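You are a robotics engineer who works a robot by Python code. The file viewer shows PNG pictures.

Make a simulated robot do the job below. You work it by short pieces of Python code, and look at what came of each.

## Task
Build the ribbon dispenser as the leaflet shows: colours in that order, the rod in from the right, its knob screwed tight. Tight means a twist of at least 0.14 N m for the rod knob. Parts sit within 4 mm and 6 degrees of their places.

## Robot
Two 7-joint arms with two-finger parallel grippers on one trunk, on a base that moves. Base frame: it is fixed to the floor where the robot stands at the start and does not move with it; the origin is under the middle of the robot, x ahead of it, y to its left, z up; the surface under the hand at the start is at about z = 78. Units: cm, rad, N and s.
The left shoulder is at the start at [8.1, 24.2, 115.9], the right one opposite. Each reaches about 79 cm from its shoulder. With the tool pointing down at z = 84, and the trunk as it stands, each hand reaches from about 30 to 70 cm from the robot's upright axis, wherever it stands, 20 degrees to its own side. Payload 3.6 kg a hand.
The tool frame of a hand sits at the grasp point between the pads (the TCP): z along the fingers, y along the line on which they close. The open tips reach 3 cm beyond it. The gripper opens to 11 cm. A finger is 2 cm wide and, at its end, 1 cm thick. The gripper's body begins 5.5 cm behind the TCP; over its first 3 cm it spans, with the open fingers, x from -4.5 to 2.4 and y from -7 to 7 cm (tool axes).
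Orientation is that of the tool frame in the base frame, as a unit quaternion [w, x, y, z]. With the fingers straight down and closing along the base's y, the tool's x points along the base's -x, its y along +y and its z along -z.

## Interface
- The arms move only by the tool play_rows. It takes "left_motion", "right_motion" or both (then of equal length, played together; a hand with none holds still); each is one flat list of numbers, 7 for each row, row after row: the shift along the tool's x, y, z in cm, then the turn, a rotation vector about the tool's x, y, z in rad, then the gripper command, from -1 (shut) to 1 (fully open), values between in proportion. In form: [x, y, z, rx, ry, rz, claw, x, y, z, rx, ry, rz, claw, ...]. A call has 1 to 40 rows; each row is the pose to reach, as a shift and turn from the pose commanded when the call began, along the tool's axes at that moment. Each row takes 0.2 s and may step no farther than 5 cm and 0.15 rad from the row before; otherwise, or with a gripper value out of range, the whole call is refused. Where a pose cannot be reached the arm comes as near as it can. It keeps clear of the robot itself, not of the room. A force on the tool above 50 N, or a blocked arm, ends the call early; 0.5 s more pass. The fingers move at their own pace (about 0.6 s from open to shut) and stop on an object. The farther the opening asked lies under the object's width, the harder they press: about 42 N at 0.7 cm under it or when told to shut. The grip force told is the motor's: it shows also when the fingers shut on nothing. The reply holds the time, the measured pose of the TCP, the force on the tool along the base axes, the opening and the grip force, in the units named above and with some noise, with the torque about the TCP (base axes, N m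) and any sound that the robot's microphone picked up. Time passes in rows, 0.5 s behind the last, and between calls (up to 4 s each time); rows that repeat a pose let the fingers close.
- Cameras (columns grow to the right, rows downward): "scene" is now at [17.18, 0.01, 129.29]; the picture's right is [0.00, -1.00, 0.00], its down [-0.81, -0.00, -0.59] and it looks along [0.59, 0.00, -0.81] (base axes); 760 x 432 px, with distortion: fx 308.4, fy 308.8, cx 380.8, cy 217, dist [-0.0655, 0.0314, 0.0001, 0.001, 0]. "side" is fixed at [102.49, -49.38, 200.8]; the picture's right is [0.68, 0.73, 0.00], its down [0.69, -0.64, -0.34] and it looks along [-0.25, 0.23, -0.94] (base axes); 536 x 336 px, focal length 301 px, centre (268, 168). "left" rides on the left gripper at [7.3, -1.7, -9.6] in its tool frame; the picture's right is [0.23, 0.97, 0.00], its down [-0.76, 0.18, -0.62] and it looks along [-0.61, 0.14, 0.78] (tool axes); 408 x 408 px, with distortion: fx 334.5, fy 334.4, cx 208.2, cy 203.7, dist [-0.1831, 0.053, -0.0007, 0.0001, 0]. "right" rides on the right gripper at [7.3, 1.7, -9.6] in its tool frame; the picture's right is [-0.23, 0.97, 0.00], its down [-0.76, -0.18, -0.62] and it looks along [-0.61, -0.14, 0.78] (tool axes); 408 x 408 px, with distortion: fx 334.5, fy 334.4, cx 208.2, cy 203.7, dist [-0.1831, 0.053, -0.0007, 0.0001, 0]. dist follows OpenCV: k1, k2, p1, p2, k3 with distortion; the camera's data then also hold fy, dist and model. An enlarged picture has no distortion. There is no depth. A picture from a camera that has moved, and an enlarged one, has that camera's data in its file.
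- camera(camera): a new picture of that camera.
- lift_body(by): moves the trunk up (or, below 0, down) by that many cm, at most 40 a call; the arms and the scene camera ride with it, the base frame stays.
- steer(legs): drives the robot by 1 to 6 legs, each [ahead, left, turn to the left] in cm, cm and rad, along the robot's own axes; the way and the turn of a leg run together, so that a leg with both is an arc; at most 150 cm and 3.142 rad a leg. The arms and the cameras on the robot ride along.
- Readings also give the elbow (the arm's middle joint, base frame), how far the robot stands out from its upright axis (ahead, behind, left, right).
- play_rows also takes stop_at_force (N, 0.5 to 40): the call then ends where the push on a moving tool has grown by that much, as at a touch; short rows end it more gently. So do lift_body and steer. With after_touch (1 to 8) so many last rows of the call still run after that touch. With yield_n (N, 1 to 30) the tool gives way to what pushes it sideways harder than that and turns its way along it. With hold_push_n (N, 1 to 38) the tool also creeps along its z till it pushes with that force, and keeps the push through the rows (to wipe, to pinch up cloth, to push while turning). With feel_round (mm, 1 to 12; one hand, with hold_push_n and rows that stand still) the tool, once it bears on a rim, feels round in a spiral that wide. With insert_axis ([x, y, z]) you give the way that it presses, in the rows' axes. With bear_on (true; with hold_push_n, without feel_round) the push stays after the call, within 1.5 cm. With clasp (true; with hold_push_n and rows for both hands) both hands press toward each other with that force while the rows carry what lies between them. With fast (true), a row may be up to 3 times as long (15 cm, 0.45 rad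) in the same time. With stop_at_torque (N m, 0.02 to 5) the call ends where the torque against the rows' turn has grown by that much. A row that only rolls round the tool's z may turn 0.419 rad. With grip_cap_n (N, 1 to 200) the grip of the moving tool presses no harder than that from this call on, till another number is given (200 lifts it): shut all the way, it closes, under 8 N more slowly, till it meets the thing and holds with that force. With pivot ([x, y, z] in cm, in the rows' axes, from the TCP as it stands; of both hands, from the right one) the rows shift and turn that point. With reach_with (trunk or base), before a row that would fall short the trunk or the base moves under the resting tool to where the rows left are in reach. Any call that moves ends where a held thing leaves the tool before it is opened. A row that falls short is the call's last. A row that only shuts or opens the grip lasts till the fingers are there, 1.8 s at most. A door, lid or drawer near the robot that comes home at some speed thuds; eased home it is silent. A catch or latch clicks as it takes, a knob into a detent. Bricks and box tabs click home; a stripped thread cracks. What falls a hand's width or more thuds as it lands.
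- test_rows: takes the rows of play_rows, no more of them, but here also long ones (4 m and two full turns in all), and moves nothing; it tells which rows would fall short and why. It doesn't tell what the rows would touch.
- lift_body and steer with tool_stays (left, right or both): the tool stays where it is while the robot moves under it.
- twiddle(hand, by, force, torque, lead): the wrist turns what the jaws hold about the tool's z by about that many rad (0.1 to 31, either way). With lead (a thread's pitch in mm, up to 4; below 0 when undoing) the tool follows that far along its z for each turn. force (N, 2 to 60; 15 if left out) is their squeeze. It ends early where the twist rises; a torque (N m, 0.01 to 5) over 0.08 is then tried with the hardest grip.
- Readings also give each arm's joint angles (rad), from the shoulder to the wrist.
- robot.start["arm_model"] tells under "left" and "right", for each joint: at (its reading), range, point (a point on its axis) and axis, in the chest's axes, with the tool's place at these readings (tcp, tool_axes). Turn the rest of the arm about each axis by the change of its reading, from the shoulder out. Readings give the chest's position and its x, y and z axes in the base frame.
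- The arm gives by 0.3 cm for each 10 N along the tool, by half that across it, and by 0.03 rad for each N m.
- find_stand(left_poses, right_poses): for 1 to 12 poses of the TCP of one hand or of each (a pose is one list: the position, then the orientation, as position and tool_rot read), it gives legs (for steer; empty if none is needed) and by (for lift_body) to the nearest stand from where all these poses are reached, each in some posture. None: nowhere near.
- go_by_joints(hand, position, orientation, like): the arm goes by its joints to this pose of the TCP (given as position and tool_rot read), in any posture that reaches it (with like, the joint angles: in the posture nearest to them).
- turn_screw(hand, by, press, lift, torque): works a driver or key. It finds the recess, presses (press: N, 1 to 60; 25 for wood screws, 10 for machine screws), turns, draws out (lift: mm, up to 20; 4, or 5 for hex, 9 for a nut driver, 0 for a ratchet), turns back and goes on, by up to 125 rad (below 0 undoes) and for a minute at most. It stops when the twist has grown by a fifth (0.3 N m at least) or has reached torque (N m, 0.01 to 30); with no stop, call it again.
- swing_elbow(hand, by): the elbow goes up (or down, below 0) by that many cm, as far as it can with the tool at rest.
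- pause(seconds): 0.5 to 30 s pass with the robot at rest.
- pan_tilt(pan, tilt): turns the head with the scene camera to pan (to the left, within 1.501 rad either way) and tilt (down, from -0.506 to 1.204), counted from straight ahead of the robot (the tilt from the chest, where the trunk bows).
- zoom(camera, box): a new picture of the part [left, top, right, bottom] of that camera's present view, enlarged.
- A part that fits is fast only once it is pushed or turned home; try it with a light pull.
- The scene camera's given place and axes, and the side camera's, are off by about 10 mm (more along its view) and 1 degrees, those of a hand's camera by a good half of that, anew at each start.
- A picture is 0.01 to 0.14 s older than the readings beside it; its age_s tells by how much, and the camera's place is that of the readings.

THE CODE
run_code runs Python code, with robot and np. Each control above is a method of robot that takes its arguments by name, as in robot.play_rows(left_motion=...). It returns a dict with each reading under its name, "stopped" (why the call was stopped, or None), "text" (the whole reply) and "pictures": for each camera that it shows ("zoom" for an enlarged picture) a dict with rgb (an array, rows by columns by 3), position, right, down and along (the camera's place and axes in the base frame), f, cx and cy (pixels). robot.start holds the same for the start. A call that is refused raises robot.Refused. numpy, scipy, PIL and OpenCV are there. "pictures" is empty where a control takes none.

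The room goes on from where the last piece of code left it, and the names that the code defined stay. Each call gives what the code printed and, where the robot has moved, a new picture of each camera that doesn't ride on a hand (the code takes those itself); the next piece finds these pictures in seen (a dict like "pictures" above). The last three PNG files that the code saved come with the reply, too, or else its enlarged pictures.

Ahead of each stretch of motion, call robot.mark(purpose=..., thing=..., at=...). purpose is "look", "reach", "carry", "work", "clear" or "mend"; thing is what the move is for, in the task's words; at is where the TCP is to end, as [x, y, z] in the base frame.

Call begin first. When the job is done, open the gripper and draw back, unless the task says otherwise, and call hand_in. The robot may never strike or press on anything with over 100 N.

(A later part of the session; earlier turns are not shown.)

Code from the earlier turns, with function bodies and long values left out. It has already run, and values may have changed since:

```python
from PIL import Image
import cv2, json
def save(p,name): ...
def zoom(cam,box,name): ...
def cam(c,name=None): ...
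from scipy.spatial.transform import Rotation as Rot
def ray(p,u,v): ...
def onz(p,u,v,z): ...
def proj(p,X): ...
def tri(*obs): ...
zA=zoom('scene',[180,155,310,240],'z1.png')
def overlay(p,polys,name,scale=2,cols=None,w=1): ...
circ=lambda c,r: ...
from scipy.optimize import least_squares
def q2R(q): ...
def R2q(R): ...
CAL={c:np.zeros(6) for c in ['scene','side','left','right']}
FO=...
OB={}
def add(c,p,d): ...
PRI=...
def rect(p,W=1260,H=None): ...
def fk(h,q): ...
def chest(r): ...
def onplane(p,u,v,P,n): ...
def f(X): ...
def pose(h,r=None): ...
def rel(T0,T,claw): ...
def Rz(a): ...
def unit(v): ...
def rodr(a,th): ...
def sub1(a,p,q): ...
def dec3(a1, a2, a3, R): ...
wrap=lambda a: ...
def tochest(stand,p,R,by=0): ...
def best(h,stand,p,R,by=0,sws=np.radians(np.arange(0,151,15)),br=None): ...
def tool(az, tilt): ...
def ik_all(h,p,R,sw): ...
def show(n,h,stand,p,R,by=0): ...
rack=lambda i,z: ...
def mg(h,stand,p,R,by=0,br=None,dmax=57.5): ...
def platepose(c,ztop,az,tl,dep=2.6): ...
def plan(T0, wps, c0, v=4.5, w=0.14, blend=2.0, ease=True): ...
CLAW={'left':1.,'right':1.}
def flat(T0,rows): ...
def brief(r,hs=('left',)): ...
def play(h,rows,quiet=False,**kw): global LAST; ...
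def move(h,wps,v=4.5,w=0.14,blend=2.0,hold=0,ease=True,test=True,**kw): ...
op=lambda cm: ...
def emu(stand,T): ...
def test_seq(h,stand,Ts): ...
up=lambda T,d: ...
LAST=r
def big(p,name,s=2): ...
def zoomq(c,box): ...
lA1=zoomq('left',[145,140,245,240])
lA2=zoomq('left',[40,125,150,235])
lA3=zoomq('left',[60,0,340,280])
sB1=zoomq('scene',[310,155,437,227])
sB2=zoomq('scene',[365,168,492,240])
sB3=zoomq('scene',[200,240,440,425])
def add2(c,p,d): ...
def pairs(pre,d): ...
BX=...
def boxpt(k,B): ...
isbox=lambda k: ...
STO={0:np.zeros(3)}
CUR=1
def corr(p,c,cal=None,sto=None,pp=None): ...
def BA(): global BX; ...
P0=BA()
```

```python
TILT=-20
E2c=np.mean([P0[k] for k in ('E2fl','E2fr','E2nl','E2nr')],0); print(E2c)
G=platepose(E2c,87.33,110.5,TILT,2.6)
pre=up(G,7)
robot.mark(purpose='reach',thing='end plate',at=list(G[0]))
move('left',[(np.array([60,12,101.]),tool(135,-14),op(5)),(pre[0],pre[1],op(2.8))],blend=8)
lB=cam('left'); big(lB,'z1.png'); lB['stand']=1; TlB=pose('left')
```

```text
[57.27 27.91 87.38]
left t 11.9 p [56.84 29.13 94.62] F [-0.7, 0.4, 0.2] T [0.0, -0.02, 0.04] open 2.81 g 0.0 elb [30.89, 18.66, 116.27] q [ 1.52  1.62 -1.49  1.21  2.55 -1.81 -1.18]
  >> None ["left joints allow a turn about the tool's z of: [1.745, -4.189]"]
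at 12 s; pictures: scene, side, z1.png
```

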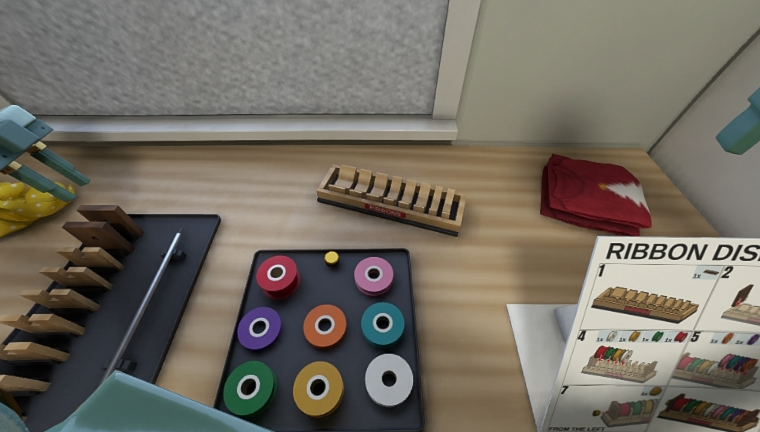

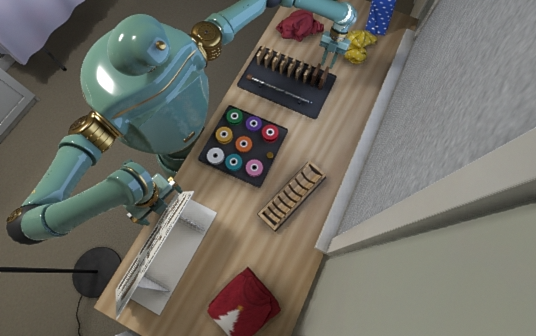

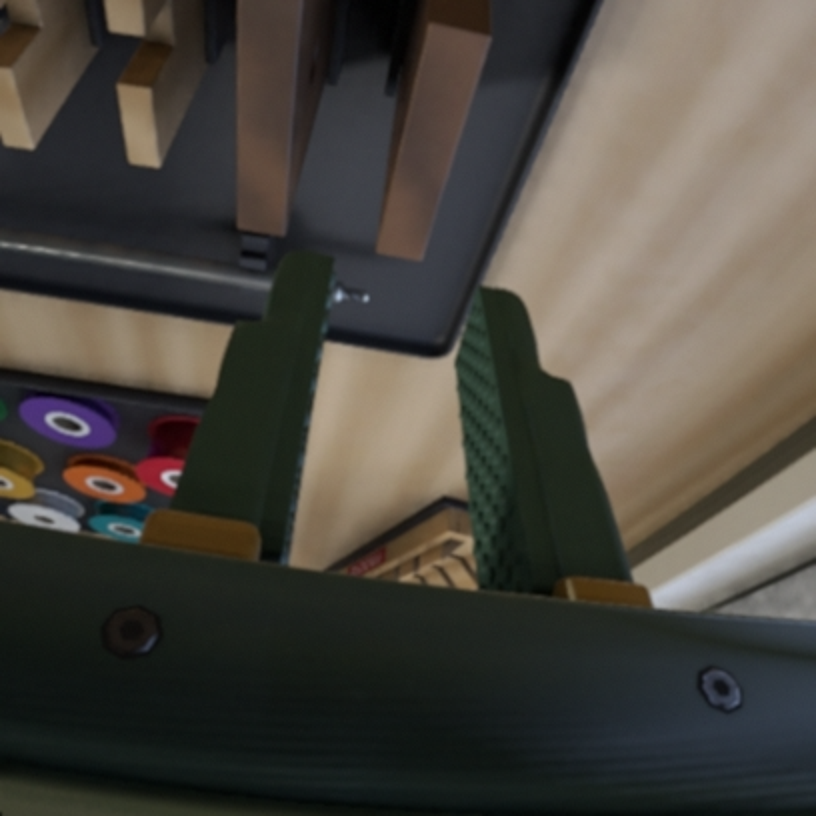

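```python
lB1=zoomq('left',[45,0,255,210]); lB1['stand']=1
def marks(p,c,pts,name,s=2):
    overlay(corr(p,c),[[x] for x in pts],name,scale=s,cols=['cyan'])
marks(lB1,'left',[P0[k] for k in P0 if k[0] in 'EDt'],'z1.png')
lB2=zoomq('left',[0,160,130,290]); lB2['stand']=1; marks(lB2,'left',[P0[k] for k in P0 if k[0] not in 'EDt'],'z2.png')
sC1=zoomq('scene',[0,190,200,304]); sC1['stand']=1; marks(sC1,'scene',[P0[k] for k in P0 if k[0] in 'EDt'],'z3.png')
```

```text
at 12 s; pictures: z1.png, z2.png, z3.png
```

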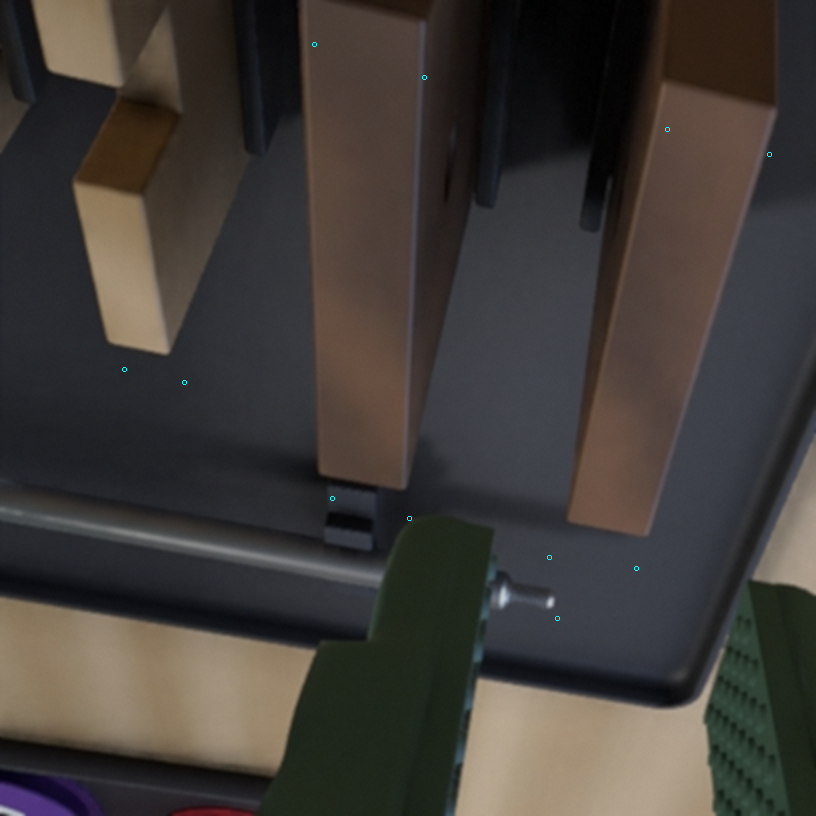

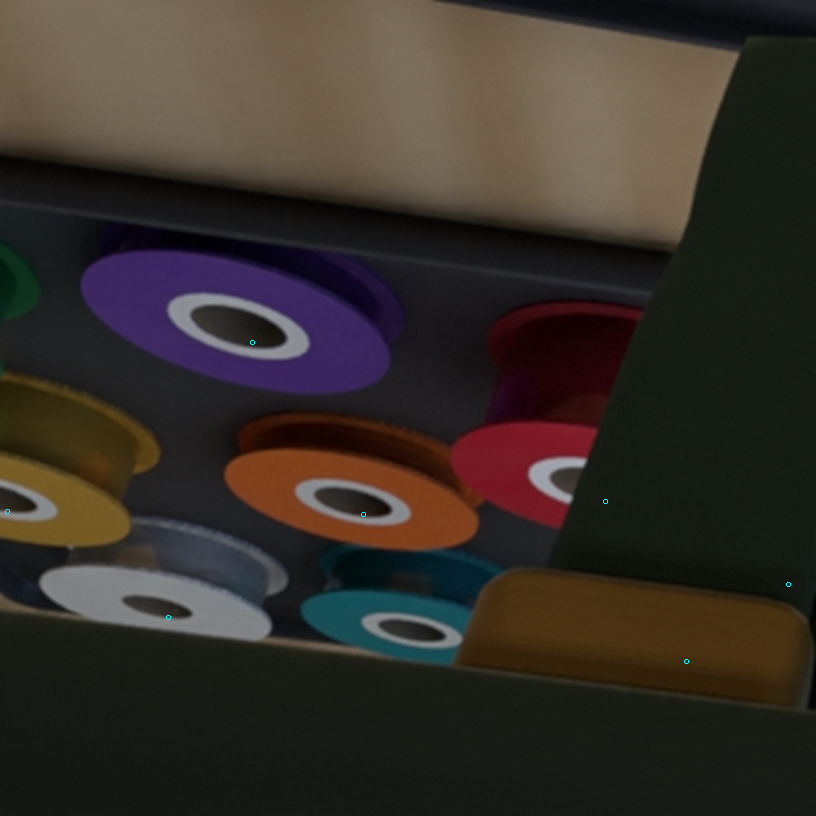

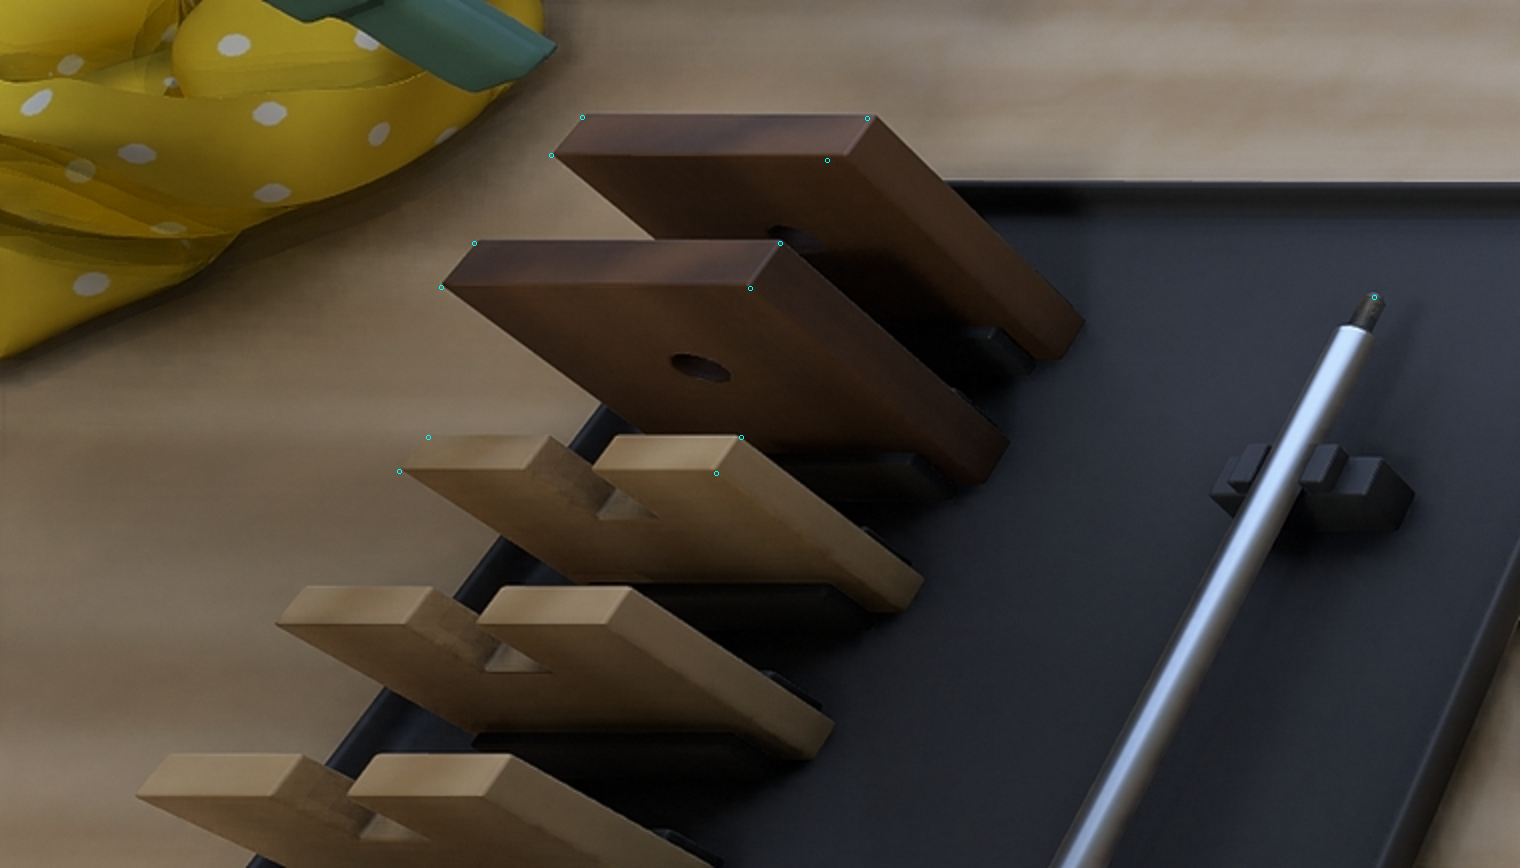

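```python
add2('left',lB1,dict(E2nl=(665,80),E2fl=(777,108),E2fr=(648,537),E2nr=(567,522),E1fl=(428,20),E1fr=(406,491),E1nr=(318,475),D1fr=(168,356),D1nr=(106,344),tip=(555,602)))
add2('left',lB2,dict(purple=(238,325),orange=(352,501),white=(157,607),teal=(411,630)))
add2('scene',sC1,dict(E2fl=(585,114),E2nl=(552,155),E2fr=(877,114),E2nr=(850,156),E1fl=(476,240),E1nl=(442,285),E1fr=(782,240),E1nr=(752,286),D1fl=(430,434),D1nl=(402,470),D1fr=(741,434),D1nr=(717,470),tip=(1376,295)))
OB['E2nr']=[o for o in OB['E2nr'] if o[1] is not zA]
P0=BA()
for k,v in P0.items(): print(k,v,f(v))
```

```text
scene 0 9 rms 0.58 mean [0.46 0.45]
side 0 9 rms 0.26 mean [ 0.12 -0.04]
left 1 3 rms 0.49 mean [0.06 0.55]
scene 1 9 rms 0.41 mean [-0.23 -0.17]
right 0 7 rms 0.30 mean [0.07 0.  ]
left 1 4 rms 0.21 mean [0.06 0.16]
scene 0 12 rms 0.72 mean [ 0.43 -0.54]
left 0 12 rms 0.91 mean [ 0.58 -0.16]
side 0 7 rms 0.65 mean [-0.26  0.07]
left 1 10 rms 0.45 mean [0.22 0.03]
scene 1 13 rms 0.63 mean [-0.1   0.32]
left 0 1 rms 0.15 mean [ 0.16 -0.13]
scene 0 4 rms 0.82 mean [-0.51 -0.51]
side 0 4 rms 2.27 mean [0.49 0.03]
scene 1 42 rms 0.58 mean [-0.16  0.08]
left 1 23 rms 0.53 mean [-0.33 -0.06]
scene 1 30 rms 0.50 mean [ 0.04 -0.03]
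left 1 21 rms 0.40 mean [0.1 0.1]
scene [ 1.04  0.96 -0.22] [-0.56  0.75  0.5 ]
side [ 0.22 -0.45  1.35] [-0.56  0.2  -0.5 ]
left [0.05 0.01 0.77] [-0.19  0.75  0.61]
right [-0.02 -0.41  1.6 ] [0.11 1.13 0.1 ]
stand 0 [ 0.15 -0.14] 0.043909460308097094
finger [0.94 5.5  3.02]
box [ 86.64 -19.87  80.71] 3.577477164414027 [15.78  4.55  1.13  0.93 -2.11  1.49  3.58  1.07 -0.74]
edges [ 13.15   9.42   8.32   5.59   4.48   1.75   0.66  -1.47  -2.57  -4.68  -5.78  -7.91  -8.99 -10.51 -11.63 -13.12]
widths [1.51 3.73 1.1  2.73 1.11 2.73 1.1  2.13 1.09 2.11 1.1  2.12 1.09 1.52 1.12 1.49 1.53]
red [60.27 -8.01 81.78] [ 53.65 -28.6   81.78]
pink [ 67.18 -23.57  80.12] [ 54.67 -45.6   80.12]
teal [ 59.43 -28.32  80.01] [ 45.76 -47.34  80.01]
orange [ 55.8  -19.52  79.46] [ 45.43 -37.82  79.46]
purple [51.38 -9.72 79.51] [ 44.73 -27.09  79.51]
green [ 43.32 -13.92  80.83] [ 35.7  -28.21  80.83]
yellow [ 47.03 -23.15  80.77] [ 35.95 -38.15  80.77]
white [ 51.99 -32.16  80.04] [ 37.44 -48.33  80.04]
knob [ 67.51 -14.92  79.92] [ 58.01 -37.62  79.92]
E2fl [56.5  31.82 87.02] [64.07 10.02 87.02]
E2fr [59.14 25.19 86.97] [64.21  2.89 86.97]
E2nr [57.89 24.68 86.92] [62.86  2.84 86.92]
E2nl [55.31 31.34 87.03] [62.78  9.99 87.03]
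E1fl [52.82 30.38 87.03] [60.11  9.96 87.03]
E1fr [55.43 23.75 87.  ] [60.23  2.83 87.  ]
E1nr [54.18 23.25 87.  ] [58.89  2.81 87.  ]
E1nl [51.6  29.85 87.05] [58.78  9.9  87.05]
D1fl [48.95 28.86 85.05] [55.95  9.89 85.05]
D1fr [51.54 22.21 85.03] [56.06  2.76 85.03]
D1nr [50.64 21.85 85.03] [55.08  2.74 85.03]
D1nl [48.06 28.44 85.1 ] [54.97  9.81 85.1 ]
tip [61.82 16.09 80.65] [63.54 -6.58 80.65]
at 12 s; pictures: none, as the robot has not moved
```

```python
RAZ=111.4
E2c=np.mean([P0[k] for k in ('E2fl','E2fr','E2nl','E2nr')],0); print(E2c)
G=platepose(E2c,E2c[2],RAZ,TILT,2.6)
robot.mark(purpose='reach',thing='end plate',at=list(G[0]))
move('left',[(G[0]+[0,0,3.5],G[1],op(2.8)),(G[0],G[1],op(2.8))],v=2.5,blend=1,hold=1)
print(G[0],np.degrees(Rot.from_matrix(pose('left')[1]@G[1].T).as_rotvec()))
lC=cam('left'); lC['stand']=1; big(lC,'z1.png')
lC1=zoomq('left',[90,0,330,240]); lC1['stand']=1; marks(lC1,'left',[P0[k] for k in P0 if k[0] in 'EDt'],'z2.png')
```

```text
[57.21 28.26 86.98]
left t 13.8 p [56.74 29.16 87.21] F [-0.1, -0.1, 0.1] T [0.03, -0.03, 0.02] open 2.81 g 0.0 elb [32.35, 19.08, 114.88] q [ 1.38  1.56 -1.6   1.15  2.54 -1.53 -1.39]
  >> None ["left joints allow a turn about the tool's z of: [1.571, -4.363]"]
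[56.83 29.21 87.2 ] [-0.    0.19 -0.17]
at 14 s; pictures: scene, side, z1.png, z2.png
```

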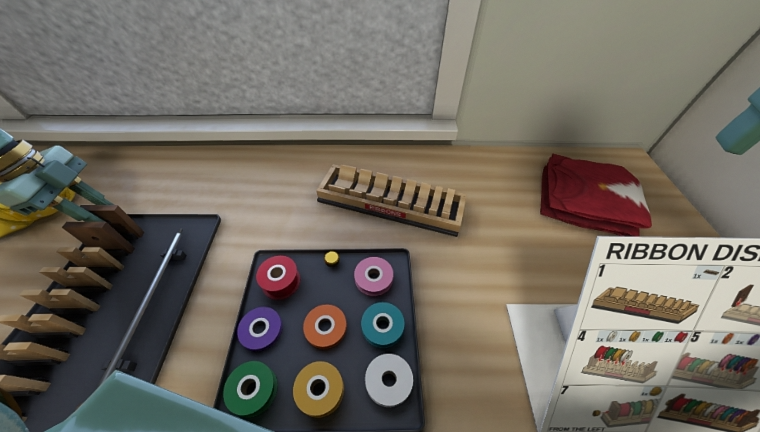

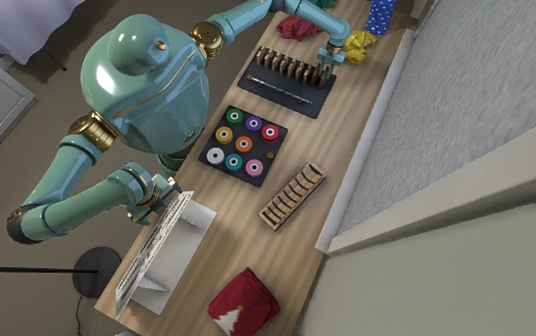

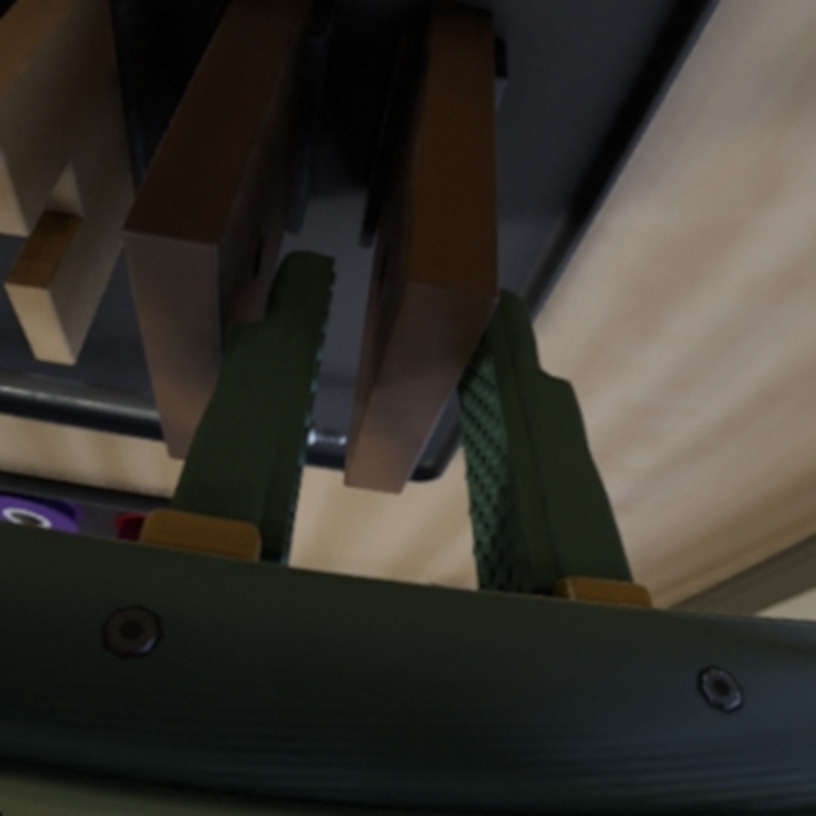

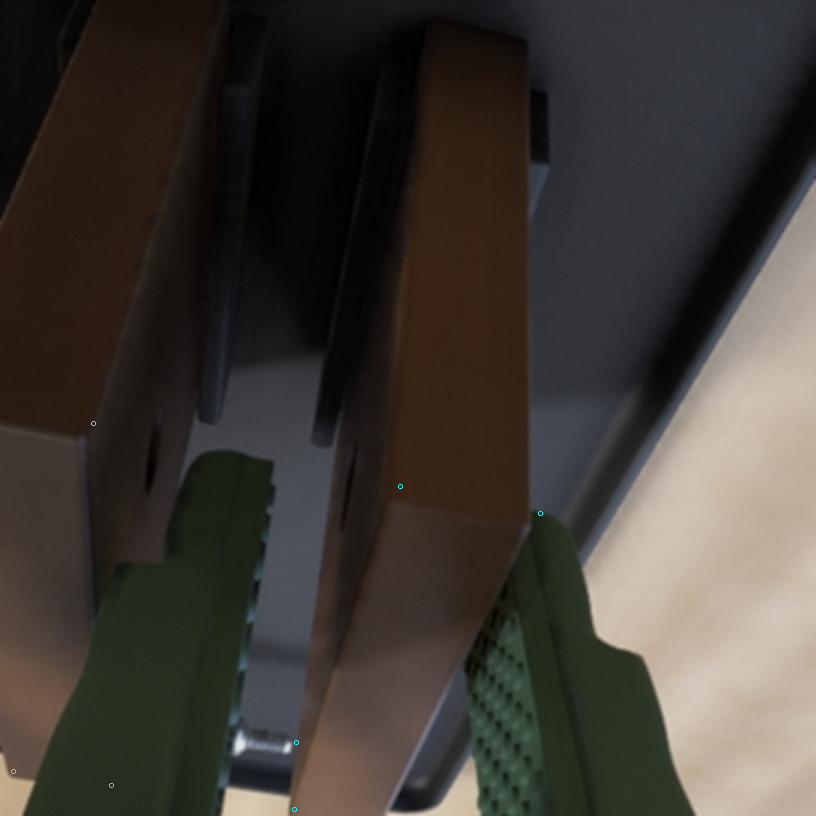

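```python
lC['sig']=0.5
add2('left',lC,dict(E2fr=(401,493),E2nr=(344,485),E1nl=(123,232),E1nr=(169,456),D1fr=(75,364),D1nr=(36,358)))
add2('left',lC1,dict(E2nl=(392,502),E2fl=(530,526),E1fl=(87,438),tip=(293,744)))
P0=BA()
for k,v in P0.items():
    if k[0] in 'EDt': print(k,v)
E2c=np.mean([P0[k] for k in ('E2fl','E2fr','E2nl','E2nr')],0); T=pose('left'); print('centre in tool',T[1].T@(E2c-T[0]))
for k in ('E2fl','E2fr','E2nl','E2nr'): print(k,T[1].T@(P0[k]-T[0]))
```

```text
scene 0 9 rms 0.56 mean [0.55 0.26]
side 0 9 rms 0.29 mean [ 0.14 -0.02]
left 1 3 rms 0.39 mean [0.09 0.21]
scene 1 9 rms 0.41 mean [-0.25 -0.24]
right 0 7 rms 0.31 mean [0.08 0.03]
left 1 4 rms 0.29 mean [ 0.08 -0.21]
scene 0 12 rms 0.94 mean [ 0.34 -0.63]
left 0 12 rms 0.89 mean [ 0.57 -0.16]
side 0 7 rms 0.68 mean [-0.3   0.01]
left 1 10 rms 1.07 mean [-0.45  0.89]
scene 1 13 rms 0.79 mean [-0.21  0.32]
left 1 4 rms 1.18 mean [ 1.1  -0.85]
left 1 6 rms 0.55 mean [ 0.29 -0.22]
left 0 1 rms 0.60 mean [-0.34 -0.78]
scene 0 4 rms 0.81 mean [-0.6  -0.31]
side 0 4 rms 2.26 mean [0.49 0.12]
scene 1 42 rms 0.56 mean [-0.09  0.12]
left 1 23 rms 0.47 mean [-0.16 -0.02]
scene 1 30 rms 0.50 mean [ 0.01 -0.08]
left 1 21 rms 0.40 mean [-0.03  0.06]
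scene [ 1.06  1.06 -0.04] [-0.5   0.73  0.49]
side [ 0.31 -0.46  1.6 ] [-0.59  0.18 -0.52]
left [ 0.08 -0.17  1.  ] [-0.38  0.69  0.57]
right [-0.06 -0.55  1.78] [-0.02  1.28  0.13]
stand 0 [ 0.18 -0.17] 0.03767172303149166
finger [0.93 5.47 3.19]
box [ 86.66 -19.86  80.62] 3.5836445927787337 [15.75  4.55  1.13  0.93 -2.1   1.48  3.57  1.07 -0.74]
edges [ 13.12   9.41   8.31   5.58   4.48   1.76   0.67  -1.46  -2.55  -4.66  -5.76  -7.88  -8.97 -10.49 -11.61 -13.1 ]
widths [1.5  3.71 1.1  2.73 1.1  2.72 1.09 2.13 1.09 2.11 1.1  2.12 1.09 1.52 1.12 1.49 1.53]
teal [ 59.47 -28.29  79.97]
E2fl [56.5  31.72 86.94]
E2fr [59.14 25.13 86.86]
E2nr [57.9  24.63 86.83]
E2nl [55.32 31.25 86.97]
E1fl [52.87 30.3  86.95]
E1fr [55.48 23.71 86.87]
E1nr [54.22 23.21 86.87]
E1nl [51.67 29.76 86.97]
D1fl [49.   28.78 84.96]
D1fr [51.61 22.18 84.91]
D1nr [50.71 21.81 84.91]
D1nl [48.11 28.37 85.01]
tip [61.85 16.06 80.57]
centre in tool [-0.91  0.09  0.66]
E2fl [ 2.42  0.7  -0.6 ]
E2fr [-4.23  0.78  1.91]
E2nl [ 2.4  -0.56 -0.61]
E2nr [-4.24 -0.56  1.94]
at 14 s; pictures: none, as the robot has not moved
```

```python
def grip(h,c,n=1,**kw):
    global LAST
    r=robot.play_rows(**{h+'_motion':[0,0,0,0,0,0,float(c)]*n},**kw); LAST=r; CLAW[h]=c; brief(r,(h,)); return r
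def boxT(): return BX[:3].copy(),Rz(BX[3])
def slot_a(i):
    e=np.r_[BX[4]-BX[6],BX[13:],-BX[4]+BX[6]]; return (e[2*i]+e[2*i+1])/2   # 0 = left end ... 8 = right end
def slotc(i): o,Q=boxT(); return o+Q@[0,slot_a(i),0]
robot.mark(purpose='reach',thing='end plate',at=list(pose('left')[0]))
grip('left',-1)
lD=zoomq('left',[90,0,330,240]); big(lD,'z1.png')
T=pose('left'); BAZ=180+np.degrees(BX[3])
FLOOR=BX[2]+BX[8]; HORN=BX[2]+BX[9]; print(FLOOR,HORN)
Hp=platepose(slotc(8),HORN+1.0+8.6,BAZ,TILT,2.6); print(Hp[0])
robot.mark(purpose='carry',thing='end plate',at=list(Hp[0]))
move('left',[(T[0]+[0,0,3],T[1],-1),(T[0]+[0.5,0,9],T[1],-1),(np.array([72,0,98.]),tool(150,TILT),-1),(Hp[0]+[0,0,3],Hp[1],-1),(Hp[0],Hp[1],-1)],blend=3,hold=1)
lE=cam('left'); big(lE,'z2.png')
```

```text
left t 14.4 p [56.86 29.13 87.25] F [1.5, 1.0, -0.3] T [0.02, -0.1, 0.01] open 1.37 g 42.0 elb [32.35, 19.08, 114.88] q [ 1.38  1.56 -1.6   1.15  2.54 -1.53 -1.39]
  >> None ["left joints allow a turn about the tool's z of: [1.571, -4.363]"]
78.52713922708931 82.10425133502642
[ 86.5  -33.75  91.92]
left t 19.6 p [ 86.68 -33.76  91.69] F [0.0, -0.3, -0.7] T [-0.02, -0.03, -0.02] open 1.36 g 42.0 elb [62.94, -10.89, 112.34] q [ 1.62  0.06 -1.6   1.18  1.62 -1.61  1.63]
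  >> None ["left joints allow a turn about the tool's z of: [4.538, -1.396]"]
at 20 s; pictures: scene, side, z1.png, z2.png
```

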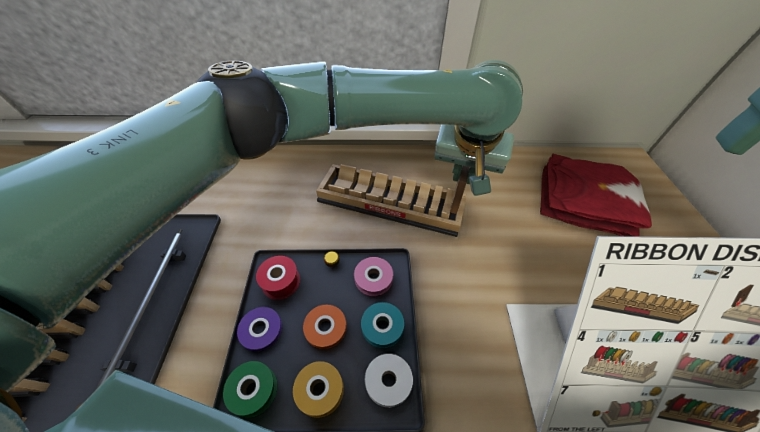

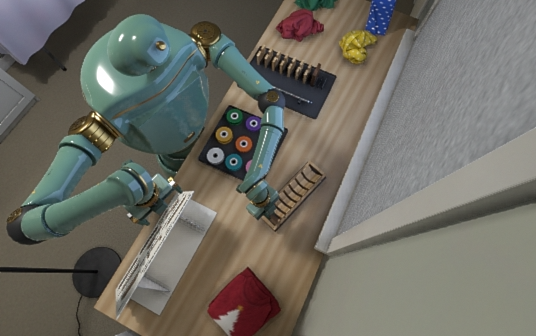

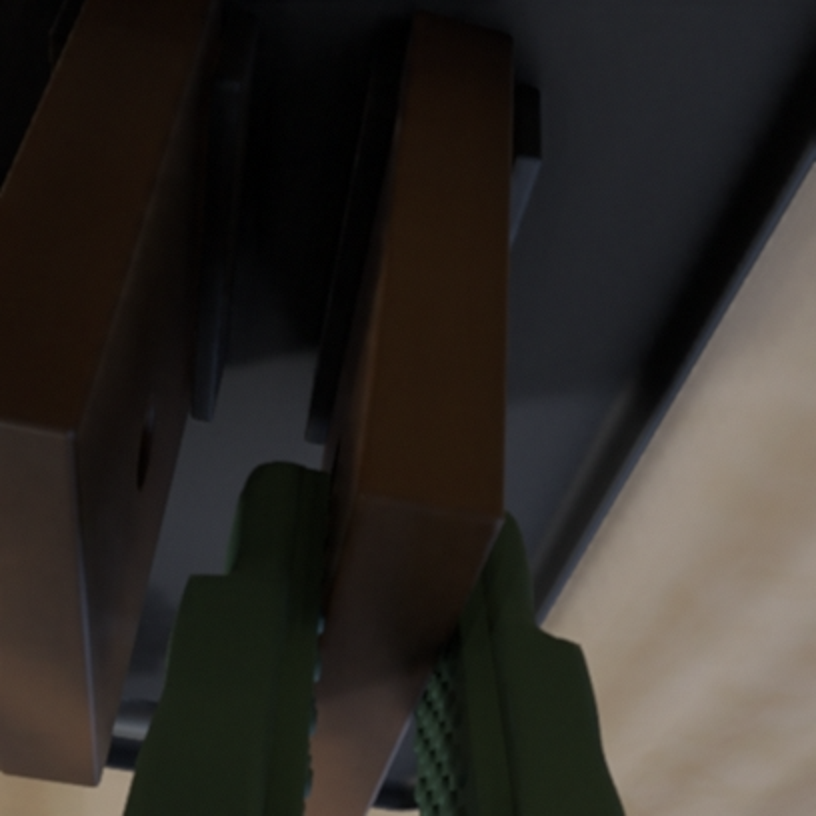

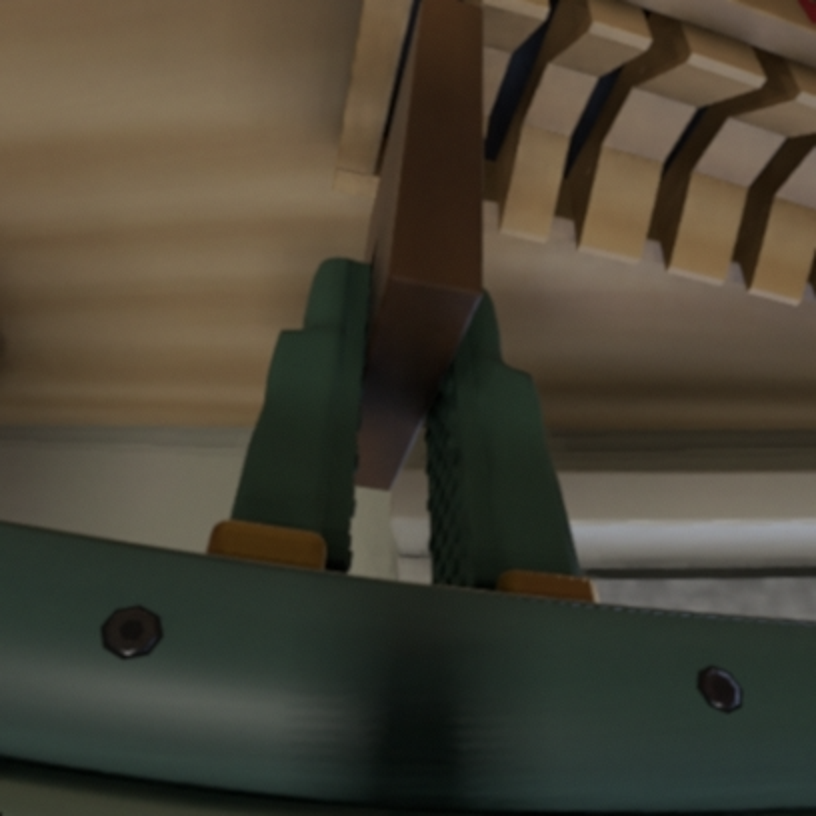

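```python
def boxedges(B=None):
    B=BX if B is None else B; E=[]
    for a,b in [('Bfl','Bfr'),('Bfr','Bbr'),('Bbr','Bbl'),('Bbl','Bfl'),('Ifl','Ifr'),('Ifr','Ibr'),('Ibr','Ibl'),('Ibl','Ifl')]: E.append((boxpt(a,B),boxpt(b,B)))
    for i in range(1,9):
        for pre in ('hf','hb','vf','vb'): E.append((boxpt('%s%dl'%(pre,i),B),boxpt('%s%dr'%(pre,i),B)))
    return [np.linspace(a,b,8) for a,b in E]
lE1=zoomq('left',[150,0,300,150]); lE1['stand']=1
lE2=zoomq('left',[258,0,408,150]); lE2['stand']=1
bk=[k for k in OB if isbox(k)]+['vf%d%s'%(i,s) for i in range(3,9) for s in 'lr']
marks(lE1,'left',[boxpt(k,BX) for k in bk],'z1.png'); marks(lE2,'left',[boxpt(k,BX) for k in bk],'z2.png')
sE=zoomq('scene',[400,160,527,232]); big(sE,'z3.png')
```

```text
at 20 s; pictures: z1.png, z2.png, z3.png
```

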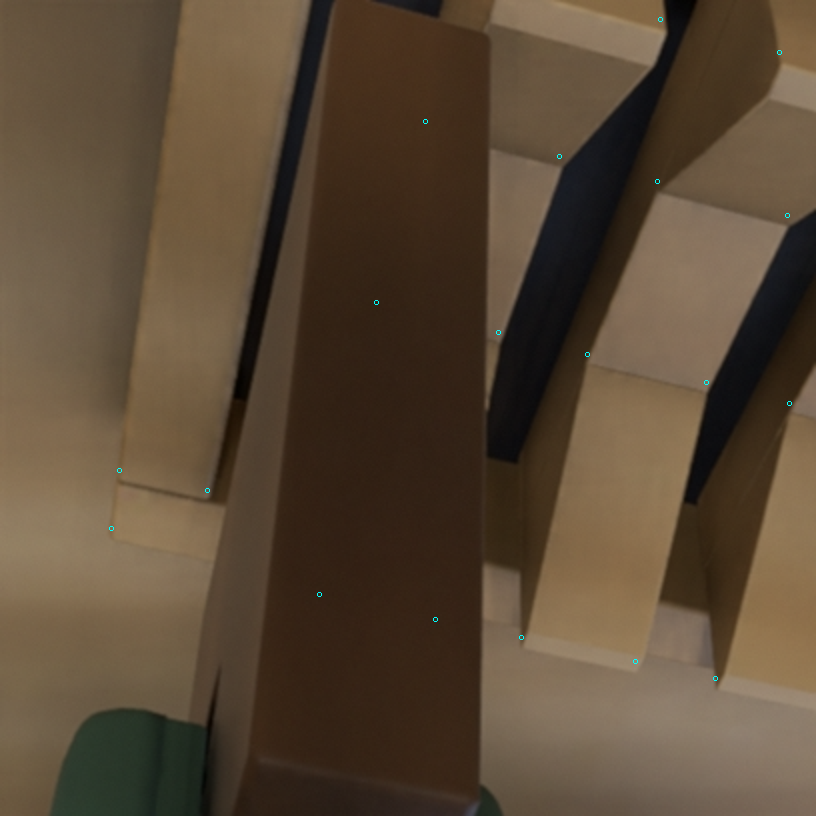

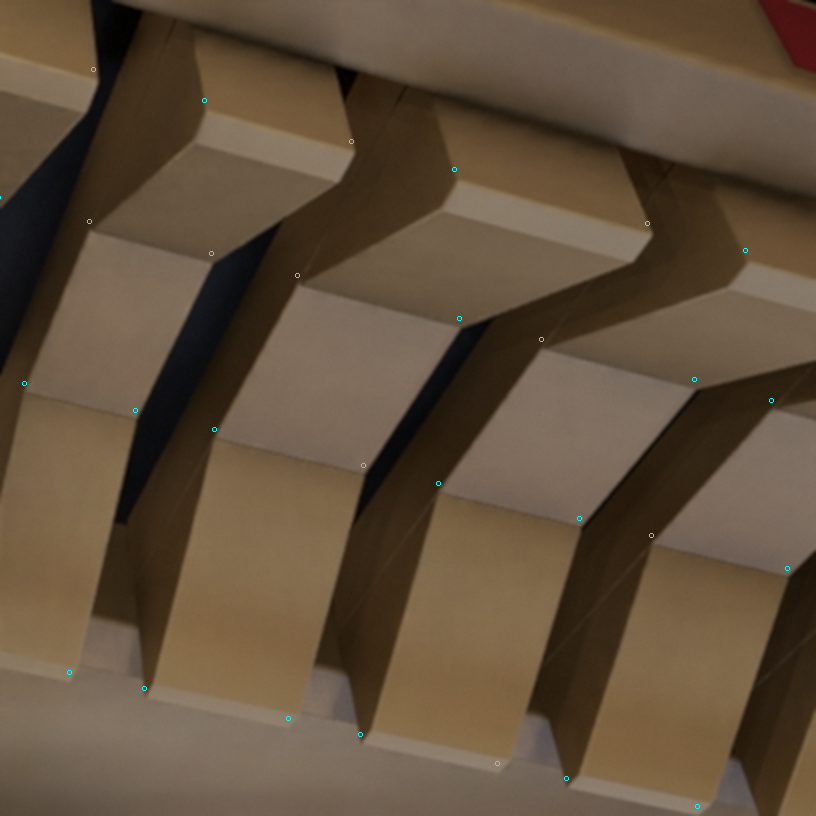

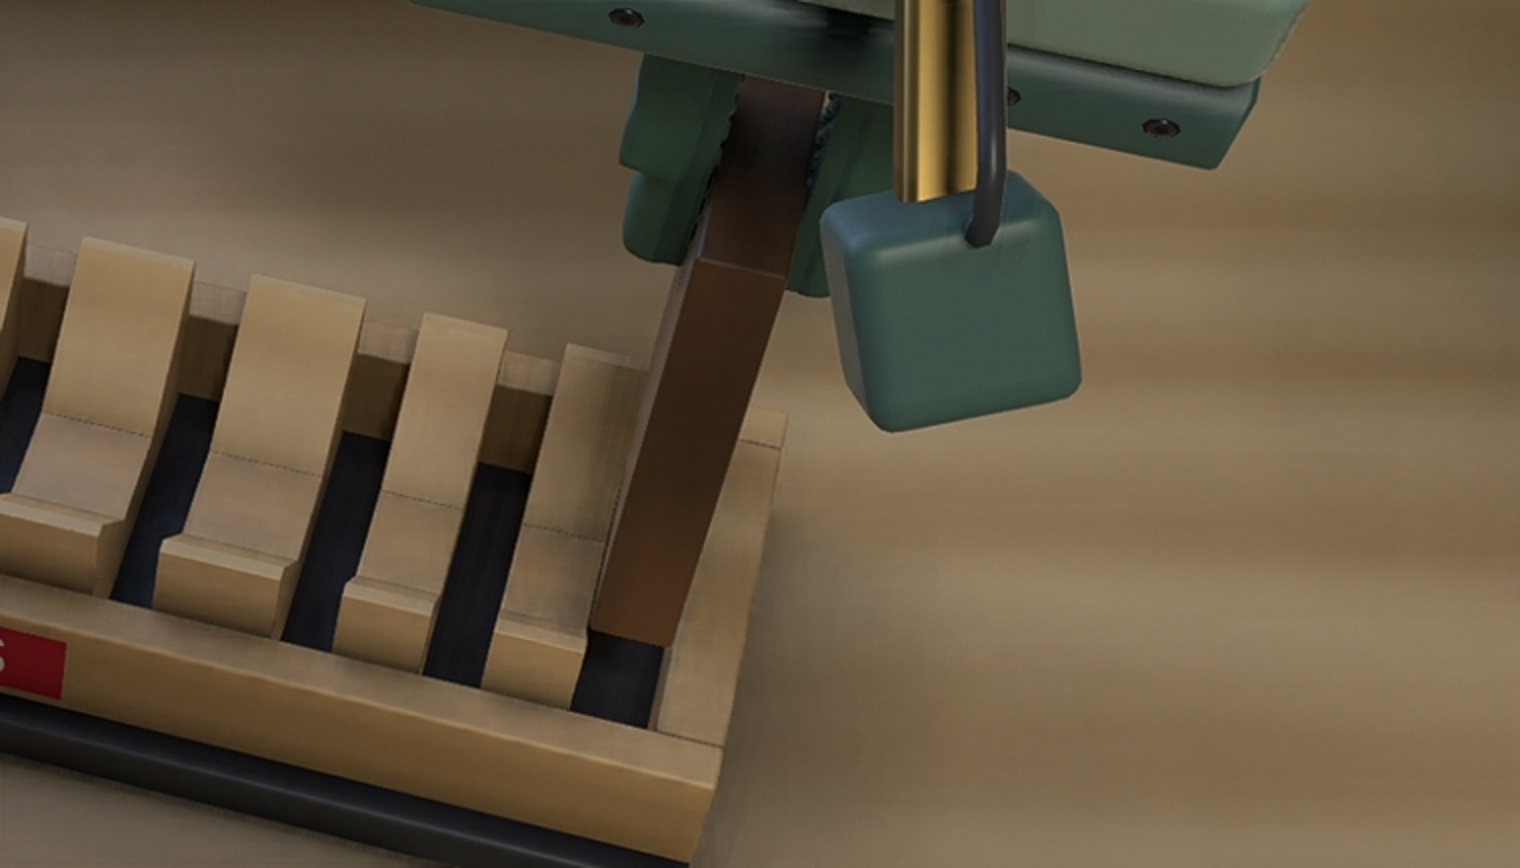

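```python
from scipy.spatial import ConvexHull
from scipy.ndimage import map_coordinates
WID=[1.5,3.7,1.1,2.7,1.1,2.7,1.1,2.1,1.1,2.1,1.1,2.1,1.1,1.5,1.1,1.5,1.5]
EDG=14.55-np.r_[0,np.cumsum(WID)]
slot_a=lambda i:(EDG[2*i]+EDG[2*i+1])/2
crad_a=lambda i:(EDG[2*i+1]+EDG[2*i+2])/2   # 0 = red ... 7 = orange
BL_,BW_,BI_,ZF,ZH,BO,BF,ZV=15.67,4.53,3.6,-2.09,1.47,3.55,1.065,-0.74
def cub(x0,x1,y0,y1,z0,z1): return np.array([(x,y,z) for x in (x0,x1) for y in (y0,y1) for z in (z0,z1)],float)
def hull(V): return np.unique(np.round(ConvexHull(V).equations,6),axis=0)
def cubedges(V): return [(V[i],V[j]) for i in range(8) for j in range(i+1,8) if bin(i^j).count('1')==1]
def box_model():
    H=[cub(-BW_,-BI_,-BL_,BL_,ZF,0),cub(BI_,BW_,-BL_,BL_,ZF,0),cub(-BI_,BI_,14.55,BL_,ZF,0),cub(-BI_,BI_,-BL_,-14.55,ZF,0)]; E=[]
    for s in (1,-1):
        E+=[((s*BW_,-BL_,0),(s*BW_,BL_,0)),((s*BI_,-14.55,0),(s*BI_,14.55,0)),((-BW_,s*BL_,0),(BW_,s*BL_,0)),((-BI_,s*14.55,0),(BI_,s*14.55,0)),((-BI_,s*14.55,ZF),(BI_,s*14.55,ZF)),((s*BI_,-14.55,ZF),(s*BI_,14.55,ZF))]
    bi=BF+ZH-ZV
    for i in range(8):
        a1,a0=EDG[2*i+1],EDG[2*i+2]; H.append(cub(-BO,BO,a0,a1,ZF,ZV))
        for s in (1,-1):
            pr=[(s*BO,ZV),(s*BF,ZV),(s*bi,ZH),(s*BO,ZH)]; H.append(np.array([(b,a,z) for b,z in pr for a in (a0,a1)]))
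            E+=[((s*BO,a0,ZH),(s*BO,a1,ZH)),((s*BF,a0,ZV),(s*BF,a1,ZV))]
            for a in (a0,a1): E+=[((s*BF,a,ZV),(s*bi,a,ZH)),((s*BO,a,ZH),(s*BO,a,0))]
        for a in (a0,a1): E+=[((-BF,a,ZV),(BF,a,ZV)),((-BO,a,ZF),(BO,a,ZF))]
    return dict(H=[hull(v) for v in H],E=np.array(E,float))
PW=3.55
def plate_model(kind):
    if kind=='E':
        V=cub(-PW,PW,-.7,.7,0,8.6); return dict(H=[hull(V)],E=np.array(cubedges(V)))
    Hh=6.6; H=[cub(-PW,PW,-.5,.5,0,4.4),cub(-PW,-.75,-.5,.5,4.4,Hh),cub(.75,PW,-.5,.5,4.4,Hh)]; E=[]
    pr=[(-PW,0),(PW,0),(PW,Hh),(.75,Hh),(.75,4.4),(-.75,4.4),(-.75,Hh),(-PW,Hh)]
    for k in range(8):
        (b0,z0),(b1,z1)=pr[k],pr[(k+1)%8]
        E+=[((b0,s,z0),(b1,s,z1)) for s in (-.5,.5)]+[((b0,-.5,z0),(b0,.5,z0))]
    return dict(H=[hull(v) for v in H],E=np.array(E,float))
def hand_model(o,side='left'):
    H=[cub(-4.6,2.6,-7,7,-20,-5.3),cub(5,11.5,-4.5,4.5,-14,-9.9)]
    for s in (1,-1): H+=[cub(-1.1,1.1,*sorted((s*(o/2+.02),s*(o/2+1.15))),-.1,3.3),cub(-1.25,1.25,*sorted((s*(o/2+.02),s*(o/2+1.7))),-5.5,.3)]
    return dict(H=[hull(v) for v in H],E=np.zeros((0,2,3)))
MBOX=box_model(); MPL={'E':plate_model('E'),'D':plate_model('D')}
def occluded(o,X,objs,eps=0.06):
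    occ=np.zeros(len(X),bool); D=o-X; Ln=np.linalg.norm(D,axis=1); D=D/Ln[:,None]
    for M,T in objs:
        Xl=(X-T[0])@T[1]; Dl=D@T[1]
        for Hh in M['H']:
            num=-(Xl@Hh[:,:3].T+Hh[:,3]+0.004); den=Dl@Hh[:,:3].T
            with np.errstate(divide='ignore',invalid='ignore'): tt=num/den
            t0=np.where(den<0,tt,-1e9).max(1); t1=np.where(den>0,tt,1e9).min(1)
            occ|=(np.minimum(t1,Ln-1.0)>np.maximum(t0,eps))
    return occ
def samples(M,step=0.22,trim=0.15):
    if '_S' not in M:
        X=[];D=[]
        for a,b in M['E']:
            L=np.linalg.norm(b-a); n=max(2,int((L-2*trim)/step)+1)
            for s in np.linspace(trim,L-trim,n): X.append(a+(b-a)*s/L); D.append((b-a)/L)
        M['_S']=(np.array(X),np.array(D))
    return M['_S']
def dT(T,e): return (T[0]+T[1]@e[:3],T[1]@Rot.from_rotvec(e[3:]).as_matrix())
def prep(p):
    if '_g' not in p: p['_g']=cv2.GaussianBlur(np.sqrt(p['rgb'].astype(np.float32)+4)*16,(0,0),1.0)
    return p['_g']
def matches(p,M,T,objs,rng_cm,thr=1.0):
    X,D=samples(M); W=X@T[1].T+T[0]; Dw=D@T[1].T; dep=(W-p['position'])@p['along']
    uv=proj(p,W); h,w=p['rgb'].shape[:2]; ok=(dep>2)&(uv[:,0]>6)&(uv[:,0]<w-6)&(uv[:,1]>6)&(uv[:,1]<h-6); idx=np.where(ok)[0]
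    if len(idx)==0: return None
    idx=idx[~occluded(np.array(p['position']),W[idx],objs)]
    if len(idx)==0: return None
    uv=uv[idx]; tg=proj(p,W[idx]+0.05*Dw[idx])-uv; ln=np.linalg.norm(tg,axis=1); tg/=ln[:,None]; nr=np.stack([-tg[:,1],tg[:,0]],1); ppc=p['f']/dep[idx]
    Rr=np.maximum(rng_cm*ppc,2.5); K=int(np.ceil(Rr.max()))+2; s=np.arange(-K,K+.1,.5); g=prep(p); prof=0
    for o in (-2,0,2):
        Q=uv[:,None,:]+nr[:,None,:]*s[None,:,None]+tg[:,None,:]*o
        prof=prof+np.stack([map_coordinates(g[:,:,c],[Q[...,1],Q[...,0]],order=1,mode='nearest') for c in range(3)],-1)/3
    gr=np.linalg.norm(np.gradient(prof,0.5,axis=1),axis=2); pk=np.zeros_like(gr,bool); pk[:,1:-1]=(gr[:,1:-1]>=gr[:,:-2])&(gr[:,1:-1]>gr[:,2:])
    sc=np.where(pk&(gr>thr)&(np.abs(s)[None]<=Rr[:,None]),np.sqrt(gr)*np.exp(-.5*(s[None]/Rr[:,None]*1.5)**2),0); j=sc.argmax(1); ii=np.arange(len(j)); good=(sc[ii,j]>0)&(ln/ppc>0.008)
    j=np.clip(j,1,len(s)-2); a,b,c=gr[ii,j-1],gr[ii,j],gr[ii,j+1]; off=s[j]+.5*np.clip(.5*(a-c)/(a-2*b+c-1e-9),-1,1)
    return dict(X=X[idx][good],uv=(uv+nr*off[:,None])[good],n=nr[good],ppc=ppc[good],w=np.clip(b[good]/4,.4,1))
def efit(pics,fits,occ=(),rngs=(.25,.15,.08,.05,.04),sig=0.03,name=None):
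    # pics: corrected pictures; fits: list of (model,T,prior6); occ: fixed occluders
    E=np.zeros((len(fits),6)); pri=np.array([f_[2] for f_ in fits],float)
    for rg in rngs:
        Ts=[dT(f_[1],e) for f_,e in zip(fits,E)]; objs=[(f_[0],T) for f_,T in zip(fits,Ts)]+list(occ); MM=[]
        for k,f_ in enumerate(fits):
            ms=[(p,matches(p,f_[0],Ts[k],objs,rg)) for p in pics]; ms=[(p,m) for p,m in ms if m is not None and len(m['X'])]; MM.append(ms)
            def res(e):
                T=dT(f_[1],e); return np.concatenate([e/pri[k]*2]+[((proj(p,m['X']@T[1].T+T[0])-m['uv'])*m['n']).sum(1)/m['ppc']/sig*m['w'] for p,m in ms])
            s=least_squares(res,E[k],loss='cauchy',f_scale=max(1,rg/sig/3),x_scale=pri[k]); E[k]=s.x
            if rg==rngs[-1]: print(' fit',k,'n',len(s.fun)-6,'med %.3f'%(np.median(np.abs(s.fun[6:]))*sig if len(s.fun)>6 else 0),'shift',np.round(s.x[:3],3),'rot',np.degrees(s.x[3:]))
    Ts=[dT(f_[1],e) for f_,e in zip(fits,E)]
    if name:
        ims=[]
        for p in pics:
            im=cv2.resize((255*(p['rgb']/255.)**.7).astype(np.uint8),None,fx=2,fy=2,interpolation=cv2.INTER_CUBIC)
            for k,ms in enumerate(MM):
                for p2,m in ms:
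                    if p2 is p:
                        for u,v in (proj(p,m['X']@Ts[k][1].T+Ts[k][0])+.5)*2: cv2.circle(im,(int(u),int(v)),1,[(0,255,255),(255,0,255),(0,255,0)][k%3],-1)
            ims.append(im)
        hh=max(i.shape[0] for i in ims); Image.fromarray(np.hstack([np.pad(i,((0,hh-i.shape[0]),(0,0),(0,0))) for i in ims])).save(name)
    return Ts
def mul(A,B): return (A[0]+A[1]@B[0],A[1]@B[1])
def inv(A): return (-A[1].T@A[0],A[1].T)
def fmt(T): return '%s rot %s'%(np.round(T[0],3),np.degrees(Rot.from_matrix(T[1]).as_rotvec()))
TB=boxT(); TH=pose('left')
def plate_in_hand(Hh,dep,tl=TILT):
    g=platepose((0,0),Hh,180,tl,dep); return inv(g)
GP=plate_in_hand(8.6,2.6)
lE3=zoomq('left',[140,110,280,250])
d=np.radians
pics=[corr(p,'left') for p in (lE1,lE2,lE3)]
TBm,TPm=efit(pics,[(MBOX,TB,[.3,.3,.3,d(.5),d(.5),d(.5)]),(MPL['E'],mul(TH,GP),[.3,.15,.3,d(.5),d(1.5),d(.7)])],occ=[(hand_model(1.4),TH)],name='z1.png')
print('plate in box',fmt(mul(inv(TBm),TPm)),'slot',slot_a(8)); print('plate in hand',fmt(mul(inv(TH),TPm)),fmt(GP))
```

```text
fit 0 n 808 med 0.015 shift [-0.02 -0.08  0.21] rot [-0.55 -0.11 -0.32]
 fit 1 n 170 med 0.006 shift [ 0.05  0.09 -0.37] rot [-0.18  0.88  0.2 ]
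plate in box [  0.35 -13.69   1.53] rot [0.58 0.82 0.35] slot -13.800000000000008
plate in hand [2.13 0.09 9.  ] rot [  -0.32 -159.11   -0.2 ] [ 2.05 -0.    8.64] rot [  -0. -160.    0.]
at 20 s; pictures: none, as the robot has not moved
```

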